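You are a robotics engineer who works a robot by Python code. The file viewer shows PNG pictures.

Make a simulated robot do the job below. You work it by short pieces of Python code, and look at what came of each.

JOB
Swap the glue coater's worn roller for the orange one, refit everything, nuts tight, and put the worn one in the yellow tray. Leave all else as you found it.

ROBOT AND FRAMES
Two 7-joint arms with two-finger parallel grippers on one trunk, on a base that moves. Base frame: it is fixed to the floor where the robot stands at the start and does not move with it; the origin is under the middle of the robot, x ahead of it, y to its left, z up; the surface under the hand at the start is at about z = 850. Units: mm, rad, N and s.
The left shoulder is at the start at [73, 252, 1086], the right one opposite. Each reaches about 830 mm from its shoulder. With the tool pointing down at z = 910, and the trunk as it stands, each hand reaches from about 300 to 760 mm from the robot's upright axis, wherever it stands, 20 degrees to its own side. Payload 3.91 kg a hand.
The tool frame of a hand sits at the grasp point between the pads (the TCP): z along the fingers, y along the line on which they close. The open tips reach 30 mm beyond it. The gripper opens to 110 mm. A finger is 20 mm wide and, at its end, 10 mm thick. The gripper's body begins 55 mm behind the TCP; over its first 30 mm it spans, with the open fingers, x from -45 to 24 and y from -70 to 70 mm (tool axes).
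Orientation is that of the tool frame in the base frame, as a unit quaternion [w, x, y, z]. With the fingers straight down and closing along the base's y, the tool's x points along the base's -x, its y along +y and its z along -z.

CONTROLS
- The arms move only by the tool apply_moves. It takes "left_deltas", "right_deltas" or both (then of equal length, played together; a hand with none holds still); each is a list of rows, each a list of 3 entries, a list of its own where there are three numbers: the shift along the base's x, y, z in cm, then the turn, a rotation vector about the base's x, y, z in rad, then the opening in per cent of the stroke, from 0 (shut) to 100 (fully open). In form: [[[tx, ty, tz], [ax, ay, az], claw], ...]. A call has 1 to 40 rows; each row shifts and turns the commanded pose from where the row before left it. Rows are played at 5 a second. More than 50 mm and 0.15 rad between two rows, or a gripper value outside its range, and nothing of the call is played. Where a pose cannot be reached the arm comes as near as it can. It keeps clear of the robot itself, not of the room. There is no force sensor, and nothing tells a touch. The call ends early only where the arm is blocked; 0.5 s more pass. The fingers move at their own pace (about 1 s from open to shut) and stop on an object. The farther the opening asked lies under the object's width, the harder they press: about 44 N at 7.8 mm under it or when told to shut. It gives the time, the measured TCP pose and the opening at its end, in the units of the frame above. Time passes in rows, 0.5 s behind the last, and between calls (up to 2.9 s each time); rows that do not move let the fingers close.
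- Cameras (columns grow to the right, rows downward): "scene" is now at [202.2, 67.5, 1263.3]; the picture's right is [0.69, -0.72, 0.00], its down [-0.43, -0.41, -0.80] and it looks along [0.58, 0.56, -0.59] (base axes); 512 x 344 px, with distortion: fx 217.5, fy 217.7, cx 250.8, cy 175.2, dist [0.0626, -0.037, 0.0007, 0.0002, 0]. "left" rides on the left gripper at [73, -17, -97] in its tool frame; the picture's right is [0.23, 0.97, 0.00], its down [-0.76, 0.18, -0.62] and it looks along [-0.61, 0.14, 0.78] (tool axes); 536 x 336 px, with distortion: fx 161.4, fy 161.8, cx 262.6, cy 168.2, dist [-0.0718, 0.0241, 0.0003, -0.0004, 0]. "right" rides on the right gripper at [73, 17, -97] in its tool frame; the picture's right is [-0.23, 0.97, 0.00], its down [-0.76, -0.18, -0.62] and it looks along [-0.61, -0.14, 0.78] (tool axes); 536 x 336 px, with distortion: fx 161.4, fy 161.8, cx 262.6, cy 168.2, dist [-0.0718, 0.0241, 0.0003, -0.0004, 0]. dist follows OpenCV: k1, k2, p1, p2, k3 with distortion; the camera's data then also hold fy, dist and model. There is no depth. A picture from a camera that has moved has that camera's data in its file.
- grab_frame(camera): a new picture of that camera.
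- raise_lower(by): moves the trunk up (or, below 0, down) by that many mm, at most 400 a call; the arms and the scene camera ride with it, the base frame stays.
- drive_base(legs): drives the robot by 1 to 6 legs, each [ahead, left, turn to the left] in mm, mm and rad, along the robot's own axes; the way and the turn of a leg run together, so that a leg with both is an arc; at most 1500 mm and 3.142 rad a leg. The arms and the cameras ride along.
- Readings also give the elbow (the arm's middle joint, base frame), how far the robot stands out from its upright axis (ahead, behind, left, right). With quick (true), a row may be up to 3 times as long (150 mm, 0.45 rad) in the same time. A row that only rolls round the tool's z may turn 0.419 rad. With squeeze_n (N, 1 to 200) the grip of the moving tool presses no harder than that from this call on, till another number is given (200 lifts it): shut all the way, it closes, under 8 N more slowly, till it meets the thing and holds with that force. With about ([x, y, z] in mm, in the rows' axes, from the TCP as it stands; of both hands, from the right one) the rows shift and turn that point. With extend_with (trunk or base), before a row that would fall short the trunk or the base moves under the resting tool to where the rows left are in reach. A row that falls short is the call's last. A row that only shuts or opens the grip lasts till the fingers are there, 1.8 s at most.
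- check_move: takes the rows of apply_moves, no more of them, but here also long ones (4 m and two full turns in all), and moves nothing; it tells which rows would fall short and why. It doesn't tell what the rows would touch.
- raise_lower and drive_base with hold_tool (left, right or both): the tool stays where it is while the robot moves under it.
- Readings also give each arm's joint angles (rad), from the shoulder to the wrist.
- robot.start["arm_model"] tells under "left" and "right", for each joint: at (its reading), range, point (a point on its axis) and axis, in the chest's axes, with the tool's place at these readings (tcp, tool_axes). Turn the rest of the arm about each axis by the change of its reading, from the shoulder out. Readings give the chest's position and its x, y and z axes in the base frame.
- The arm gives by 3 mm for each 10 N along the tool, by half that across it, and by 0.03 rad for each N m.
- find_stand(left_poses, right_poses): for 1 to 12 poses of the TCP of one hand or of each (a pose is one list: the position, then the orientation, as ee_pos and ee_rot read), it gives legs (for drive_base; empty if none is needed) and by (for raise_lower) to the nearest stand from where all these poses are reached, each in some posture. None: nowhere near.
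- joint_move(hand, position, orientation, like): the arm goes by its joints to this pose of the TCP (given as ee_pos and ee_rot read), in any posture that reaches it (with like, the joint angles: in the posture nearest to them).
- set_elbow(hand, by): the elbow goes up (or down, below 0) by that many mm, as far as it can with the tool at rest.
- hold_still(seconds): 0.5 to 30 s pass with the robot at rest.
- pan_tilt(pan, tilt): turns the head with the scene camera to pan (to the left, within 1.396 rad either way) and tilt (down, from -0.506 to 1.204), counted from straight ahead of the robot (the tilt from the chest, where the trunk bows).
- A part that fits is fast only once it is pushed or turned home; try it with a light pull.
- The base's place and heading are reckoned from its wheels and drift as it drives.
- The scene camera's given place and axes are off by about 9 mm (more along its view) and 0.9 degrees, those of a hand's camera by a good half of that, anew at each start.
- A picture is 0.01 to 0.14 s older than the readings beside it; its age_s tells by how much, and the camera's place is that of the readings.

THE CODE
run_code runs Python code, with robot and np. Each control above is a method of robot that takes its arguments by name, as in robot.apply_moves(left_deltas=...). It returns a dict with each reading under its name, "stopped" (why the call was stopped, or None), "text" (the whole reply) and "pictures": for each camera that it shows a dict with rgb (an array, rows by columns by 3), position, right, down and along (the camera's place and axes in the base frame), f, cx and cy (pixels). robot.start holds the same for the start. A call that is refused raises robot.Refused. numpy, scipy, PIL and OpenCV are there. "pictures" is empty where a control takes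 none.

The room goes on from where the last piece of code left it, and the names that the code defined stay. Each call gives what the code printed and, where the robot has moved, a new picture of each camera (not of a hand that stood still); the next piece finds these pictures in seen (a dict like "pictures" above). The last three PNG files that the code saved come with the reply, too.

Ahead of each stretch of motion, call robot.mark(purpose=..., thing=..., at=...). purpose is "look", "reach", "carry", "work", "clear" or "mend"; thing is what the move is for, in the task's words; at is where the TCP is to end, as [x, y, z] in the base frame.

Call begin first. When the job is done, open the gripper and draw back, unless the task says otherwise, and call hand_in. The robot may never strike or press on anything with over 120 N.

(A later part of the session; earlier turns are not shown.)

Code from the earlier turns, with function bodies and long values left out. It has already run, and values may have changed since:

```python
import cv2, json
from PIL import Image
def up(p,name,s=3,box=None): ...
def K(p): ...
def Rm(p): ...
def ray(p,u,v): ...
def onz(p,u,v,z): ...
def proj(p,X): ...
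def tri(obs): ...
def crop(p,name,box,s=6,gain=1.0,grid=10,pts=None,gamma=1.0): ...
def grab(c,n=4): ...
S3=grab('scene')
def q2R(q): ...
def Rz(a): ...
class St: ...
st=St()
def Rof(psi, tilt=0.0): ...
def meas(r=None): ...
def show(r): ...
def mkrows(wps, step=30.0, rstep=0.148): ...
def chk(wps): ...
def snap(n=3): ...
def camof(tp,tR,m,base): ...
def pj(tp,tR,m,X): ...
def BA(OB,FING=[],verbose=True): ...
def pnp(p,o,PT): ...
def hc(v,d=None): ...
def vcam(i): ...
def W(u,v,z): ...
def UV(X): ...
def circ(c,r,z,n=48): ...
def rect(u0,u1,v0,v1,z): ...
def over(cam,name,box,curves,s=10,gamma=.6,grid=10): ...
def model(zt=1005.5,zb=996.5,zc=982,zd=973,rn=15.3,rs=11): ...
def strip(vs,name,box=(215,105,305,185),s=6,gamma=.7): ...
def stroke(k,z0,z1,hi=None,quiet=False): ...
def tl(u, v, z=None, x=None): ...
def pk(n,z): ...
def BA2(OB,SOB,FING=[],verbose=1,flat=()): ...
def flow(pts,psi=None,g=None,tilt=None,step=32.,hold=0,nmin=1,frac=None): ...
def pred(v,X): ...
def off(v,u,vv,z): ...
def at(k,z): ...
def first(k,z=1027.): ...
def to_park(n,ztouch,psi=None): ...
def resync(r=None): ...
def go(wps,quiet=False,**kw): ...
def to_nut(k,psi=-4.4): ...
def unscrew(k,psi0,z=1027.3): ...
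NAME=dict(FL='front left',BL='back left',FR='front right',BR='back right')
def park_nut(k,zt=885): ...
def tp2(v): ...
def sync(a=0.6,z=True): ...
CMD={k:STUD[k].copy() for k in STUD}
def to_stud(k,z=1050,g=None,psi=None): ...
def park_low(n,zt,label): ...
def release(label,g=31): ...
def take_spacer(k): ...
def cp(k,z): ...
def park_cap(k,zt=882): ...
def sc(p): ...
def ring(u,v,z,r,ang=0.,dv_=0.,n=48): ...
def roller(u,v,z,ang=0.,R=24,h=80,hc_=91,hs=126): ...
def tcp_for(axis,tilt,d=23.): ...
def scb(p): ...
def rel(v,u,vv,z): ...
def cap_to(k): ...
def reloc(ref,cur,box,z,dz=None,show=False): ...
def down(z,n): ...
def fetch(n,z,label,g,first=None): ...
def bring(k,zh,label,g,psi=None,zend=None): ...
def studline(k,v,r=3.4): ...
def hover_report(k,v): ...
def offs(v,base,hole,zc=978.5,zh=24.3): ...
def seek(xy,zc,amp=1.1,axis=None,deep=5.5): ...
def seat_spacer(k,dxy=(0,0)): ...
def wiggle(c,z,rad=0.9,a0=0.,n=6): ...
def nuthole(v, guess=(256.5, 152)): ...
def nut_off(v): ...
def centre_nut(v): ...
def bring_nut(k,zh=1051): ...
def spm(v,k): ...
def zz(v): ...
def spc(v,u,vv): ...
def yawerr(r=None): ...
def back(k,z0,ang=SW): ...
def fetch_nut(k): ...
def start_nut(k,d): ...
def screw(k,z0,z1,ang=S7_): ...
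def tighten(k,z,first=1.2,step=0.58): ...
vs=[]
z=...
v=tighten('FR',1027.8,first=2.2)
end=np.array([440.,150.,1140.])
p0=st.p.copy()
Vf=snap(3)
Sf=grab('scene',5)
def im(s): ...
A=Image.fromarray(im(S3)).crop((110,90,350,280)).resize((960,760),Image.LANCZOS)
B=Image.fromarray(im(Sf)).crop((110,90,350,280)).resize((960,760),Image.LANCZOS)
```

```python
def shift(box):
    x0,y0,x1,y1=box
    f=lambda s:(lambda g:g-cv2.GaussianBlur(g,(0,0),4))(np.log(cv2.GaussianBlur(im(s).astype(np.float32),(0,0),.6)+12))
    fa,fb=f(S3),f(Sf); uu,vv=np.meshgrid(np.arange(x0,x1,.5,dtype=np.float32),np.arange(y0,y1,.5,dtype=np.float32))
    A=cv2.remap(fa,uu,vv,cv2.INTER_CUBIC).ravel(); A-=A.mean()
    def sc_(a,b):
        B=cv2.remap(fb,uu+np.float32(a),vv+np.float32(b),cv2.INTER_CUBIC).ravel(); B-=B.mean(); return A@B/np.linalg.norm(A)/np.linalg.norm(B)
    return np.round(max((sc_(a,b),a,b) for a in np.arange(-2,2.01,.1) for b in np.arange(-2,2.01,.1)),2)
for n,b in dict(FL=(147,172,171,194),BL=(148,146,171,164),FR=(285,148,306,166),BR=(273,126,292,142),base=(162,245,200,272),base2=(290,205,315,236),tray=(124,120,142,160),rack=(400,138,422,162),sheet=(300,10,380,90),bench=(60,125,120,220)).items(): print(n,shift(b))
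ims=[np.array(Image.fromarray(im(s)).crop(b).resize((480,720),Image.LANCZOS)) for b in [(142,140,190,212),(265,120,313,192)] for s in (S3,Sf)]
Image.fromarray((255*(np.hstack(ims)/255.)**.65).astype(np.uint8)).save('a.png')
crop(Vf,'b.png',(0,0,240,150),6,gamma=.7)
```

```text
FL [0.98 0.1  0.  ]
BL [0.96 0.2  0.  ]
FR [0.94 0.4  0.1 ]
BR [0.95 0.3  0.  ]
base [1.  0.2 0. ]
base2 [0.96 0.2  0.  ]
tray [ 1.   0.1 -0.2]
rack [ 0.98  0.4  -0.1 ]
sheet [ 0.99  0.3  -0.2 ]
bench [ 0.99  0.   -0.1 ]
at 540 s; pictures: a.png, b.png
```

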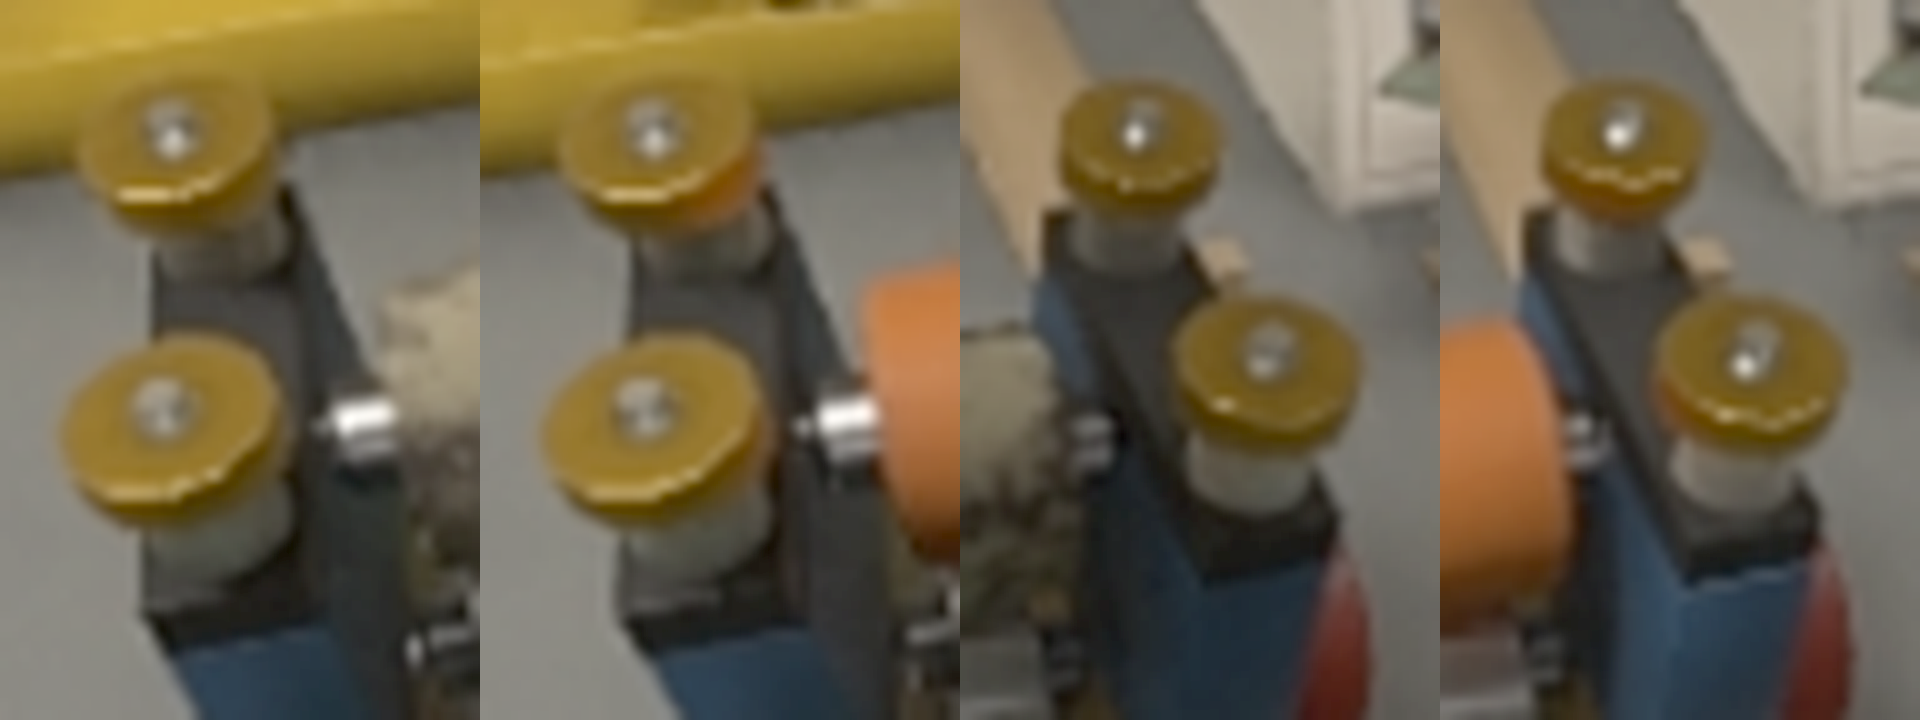

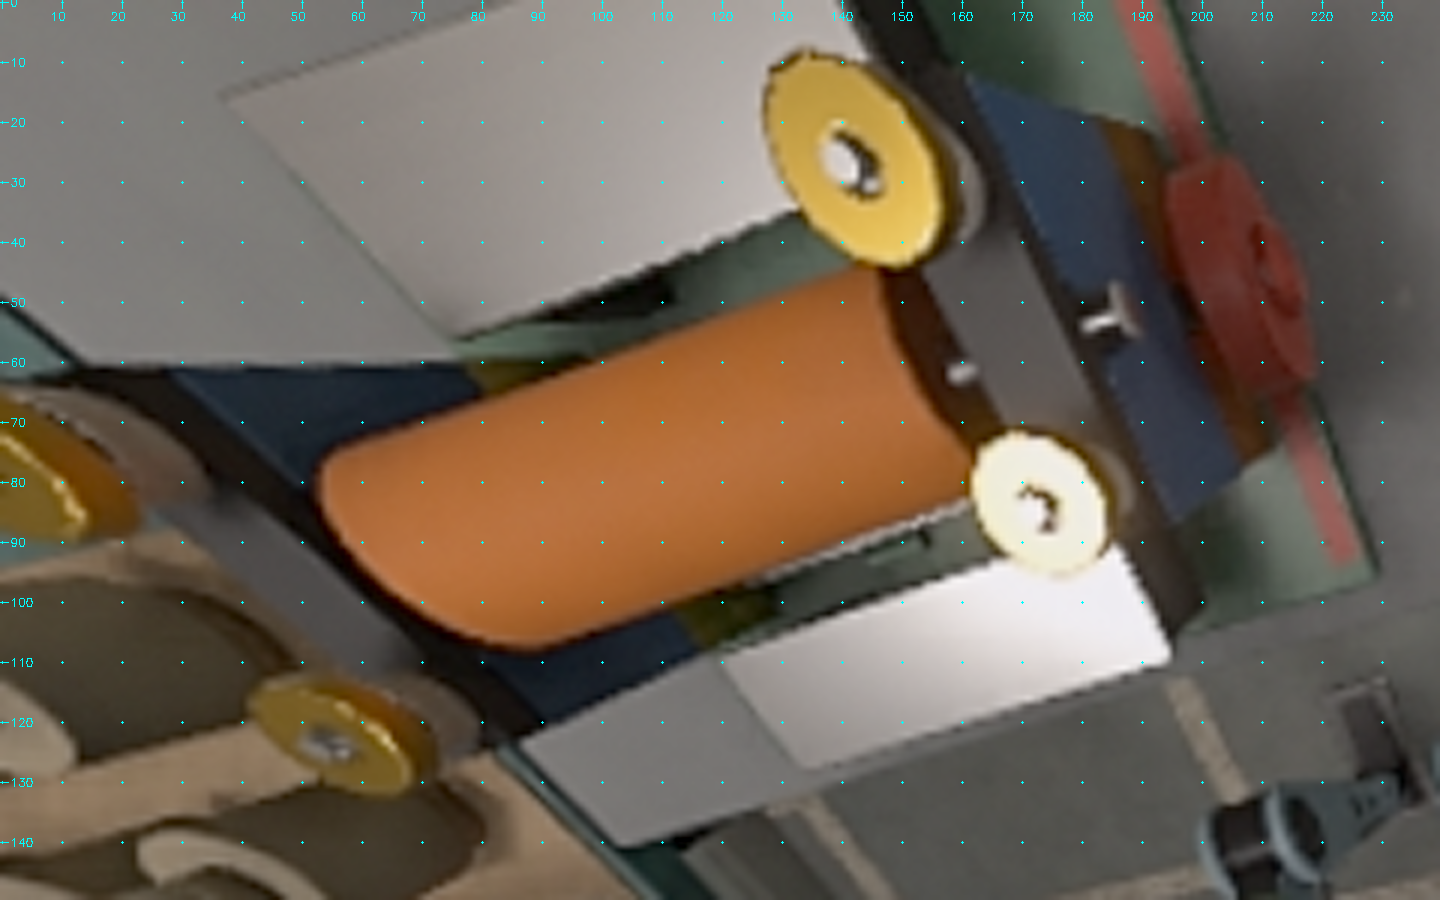

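Request:
hand_in()

```text
Handed in.
```

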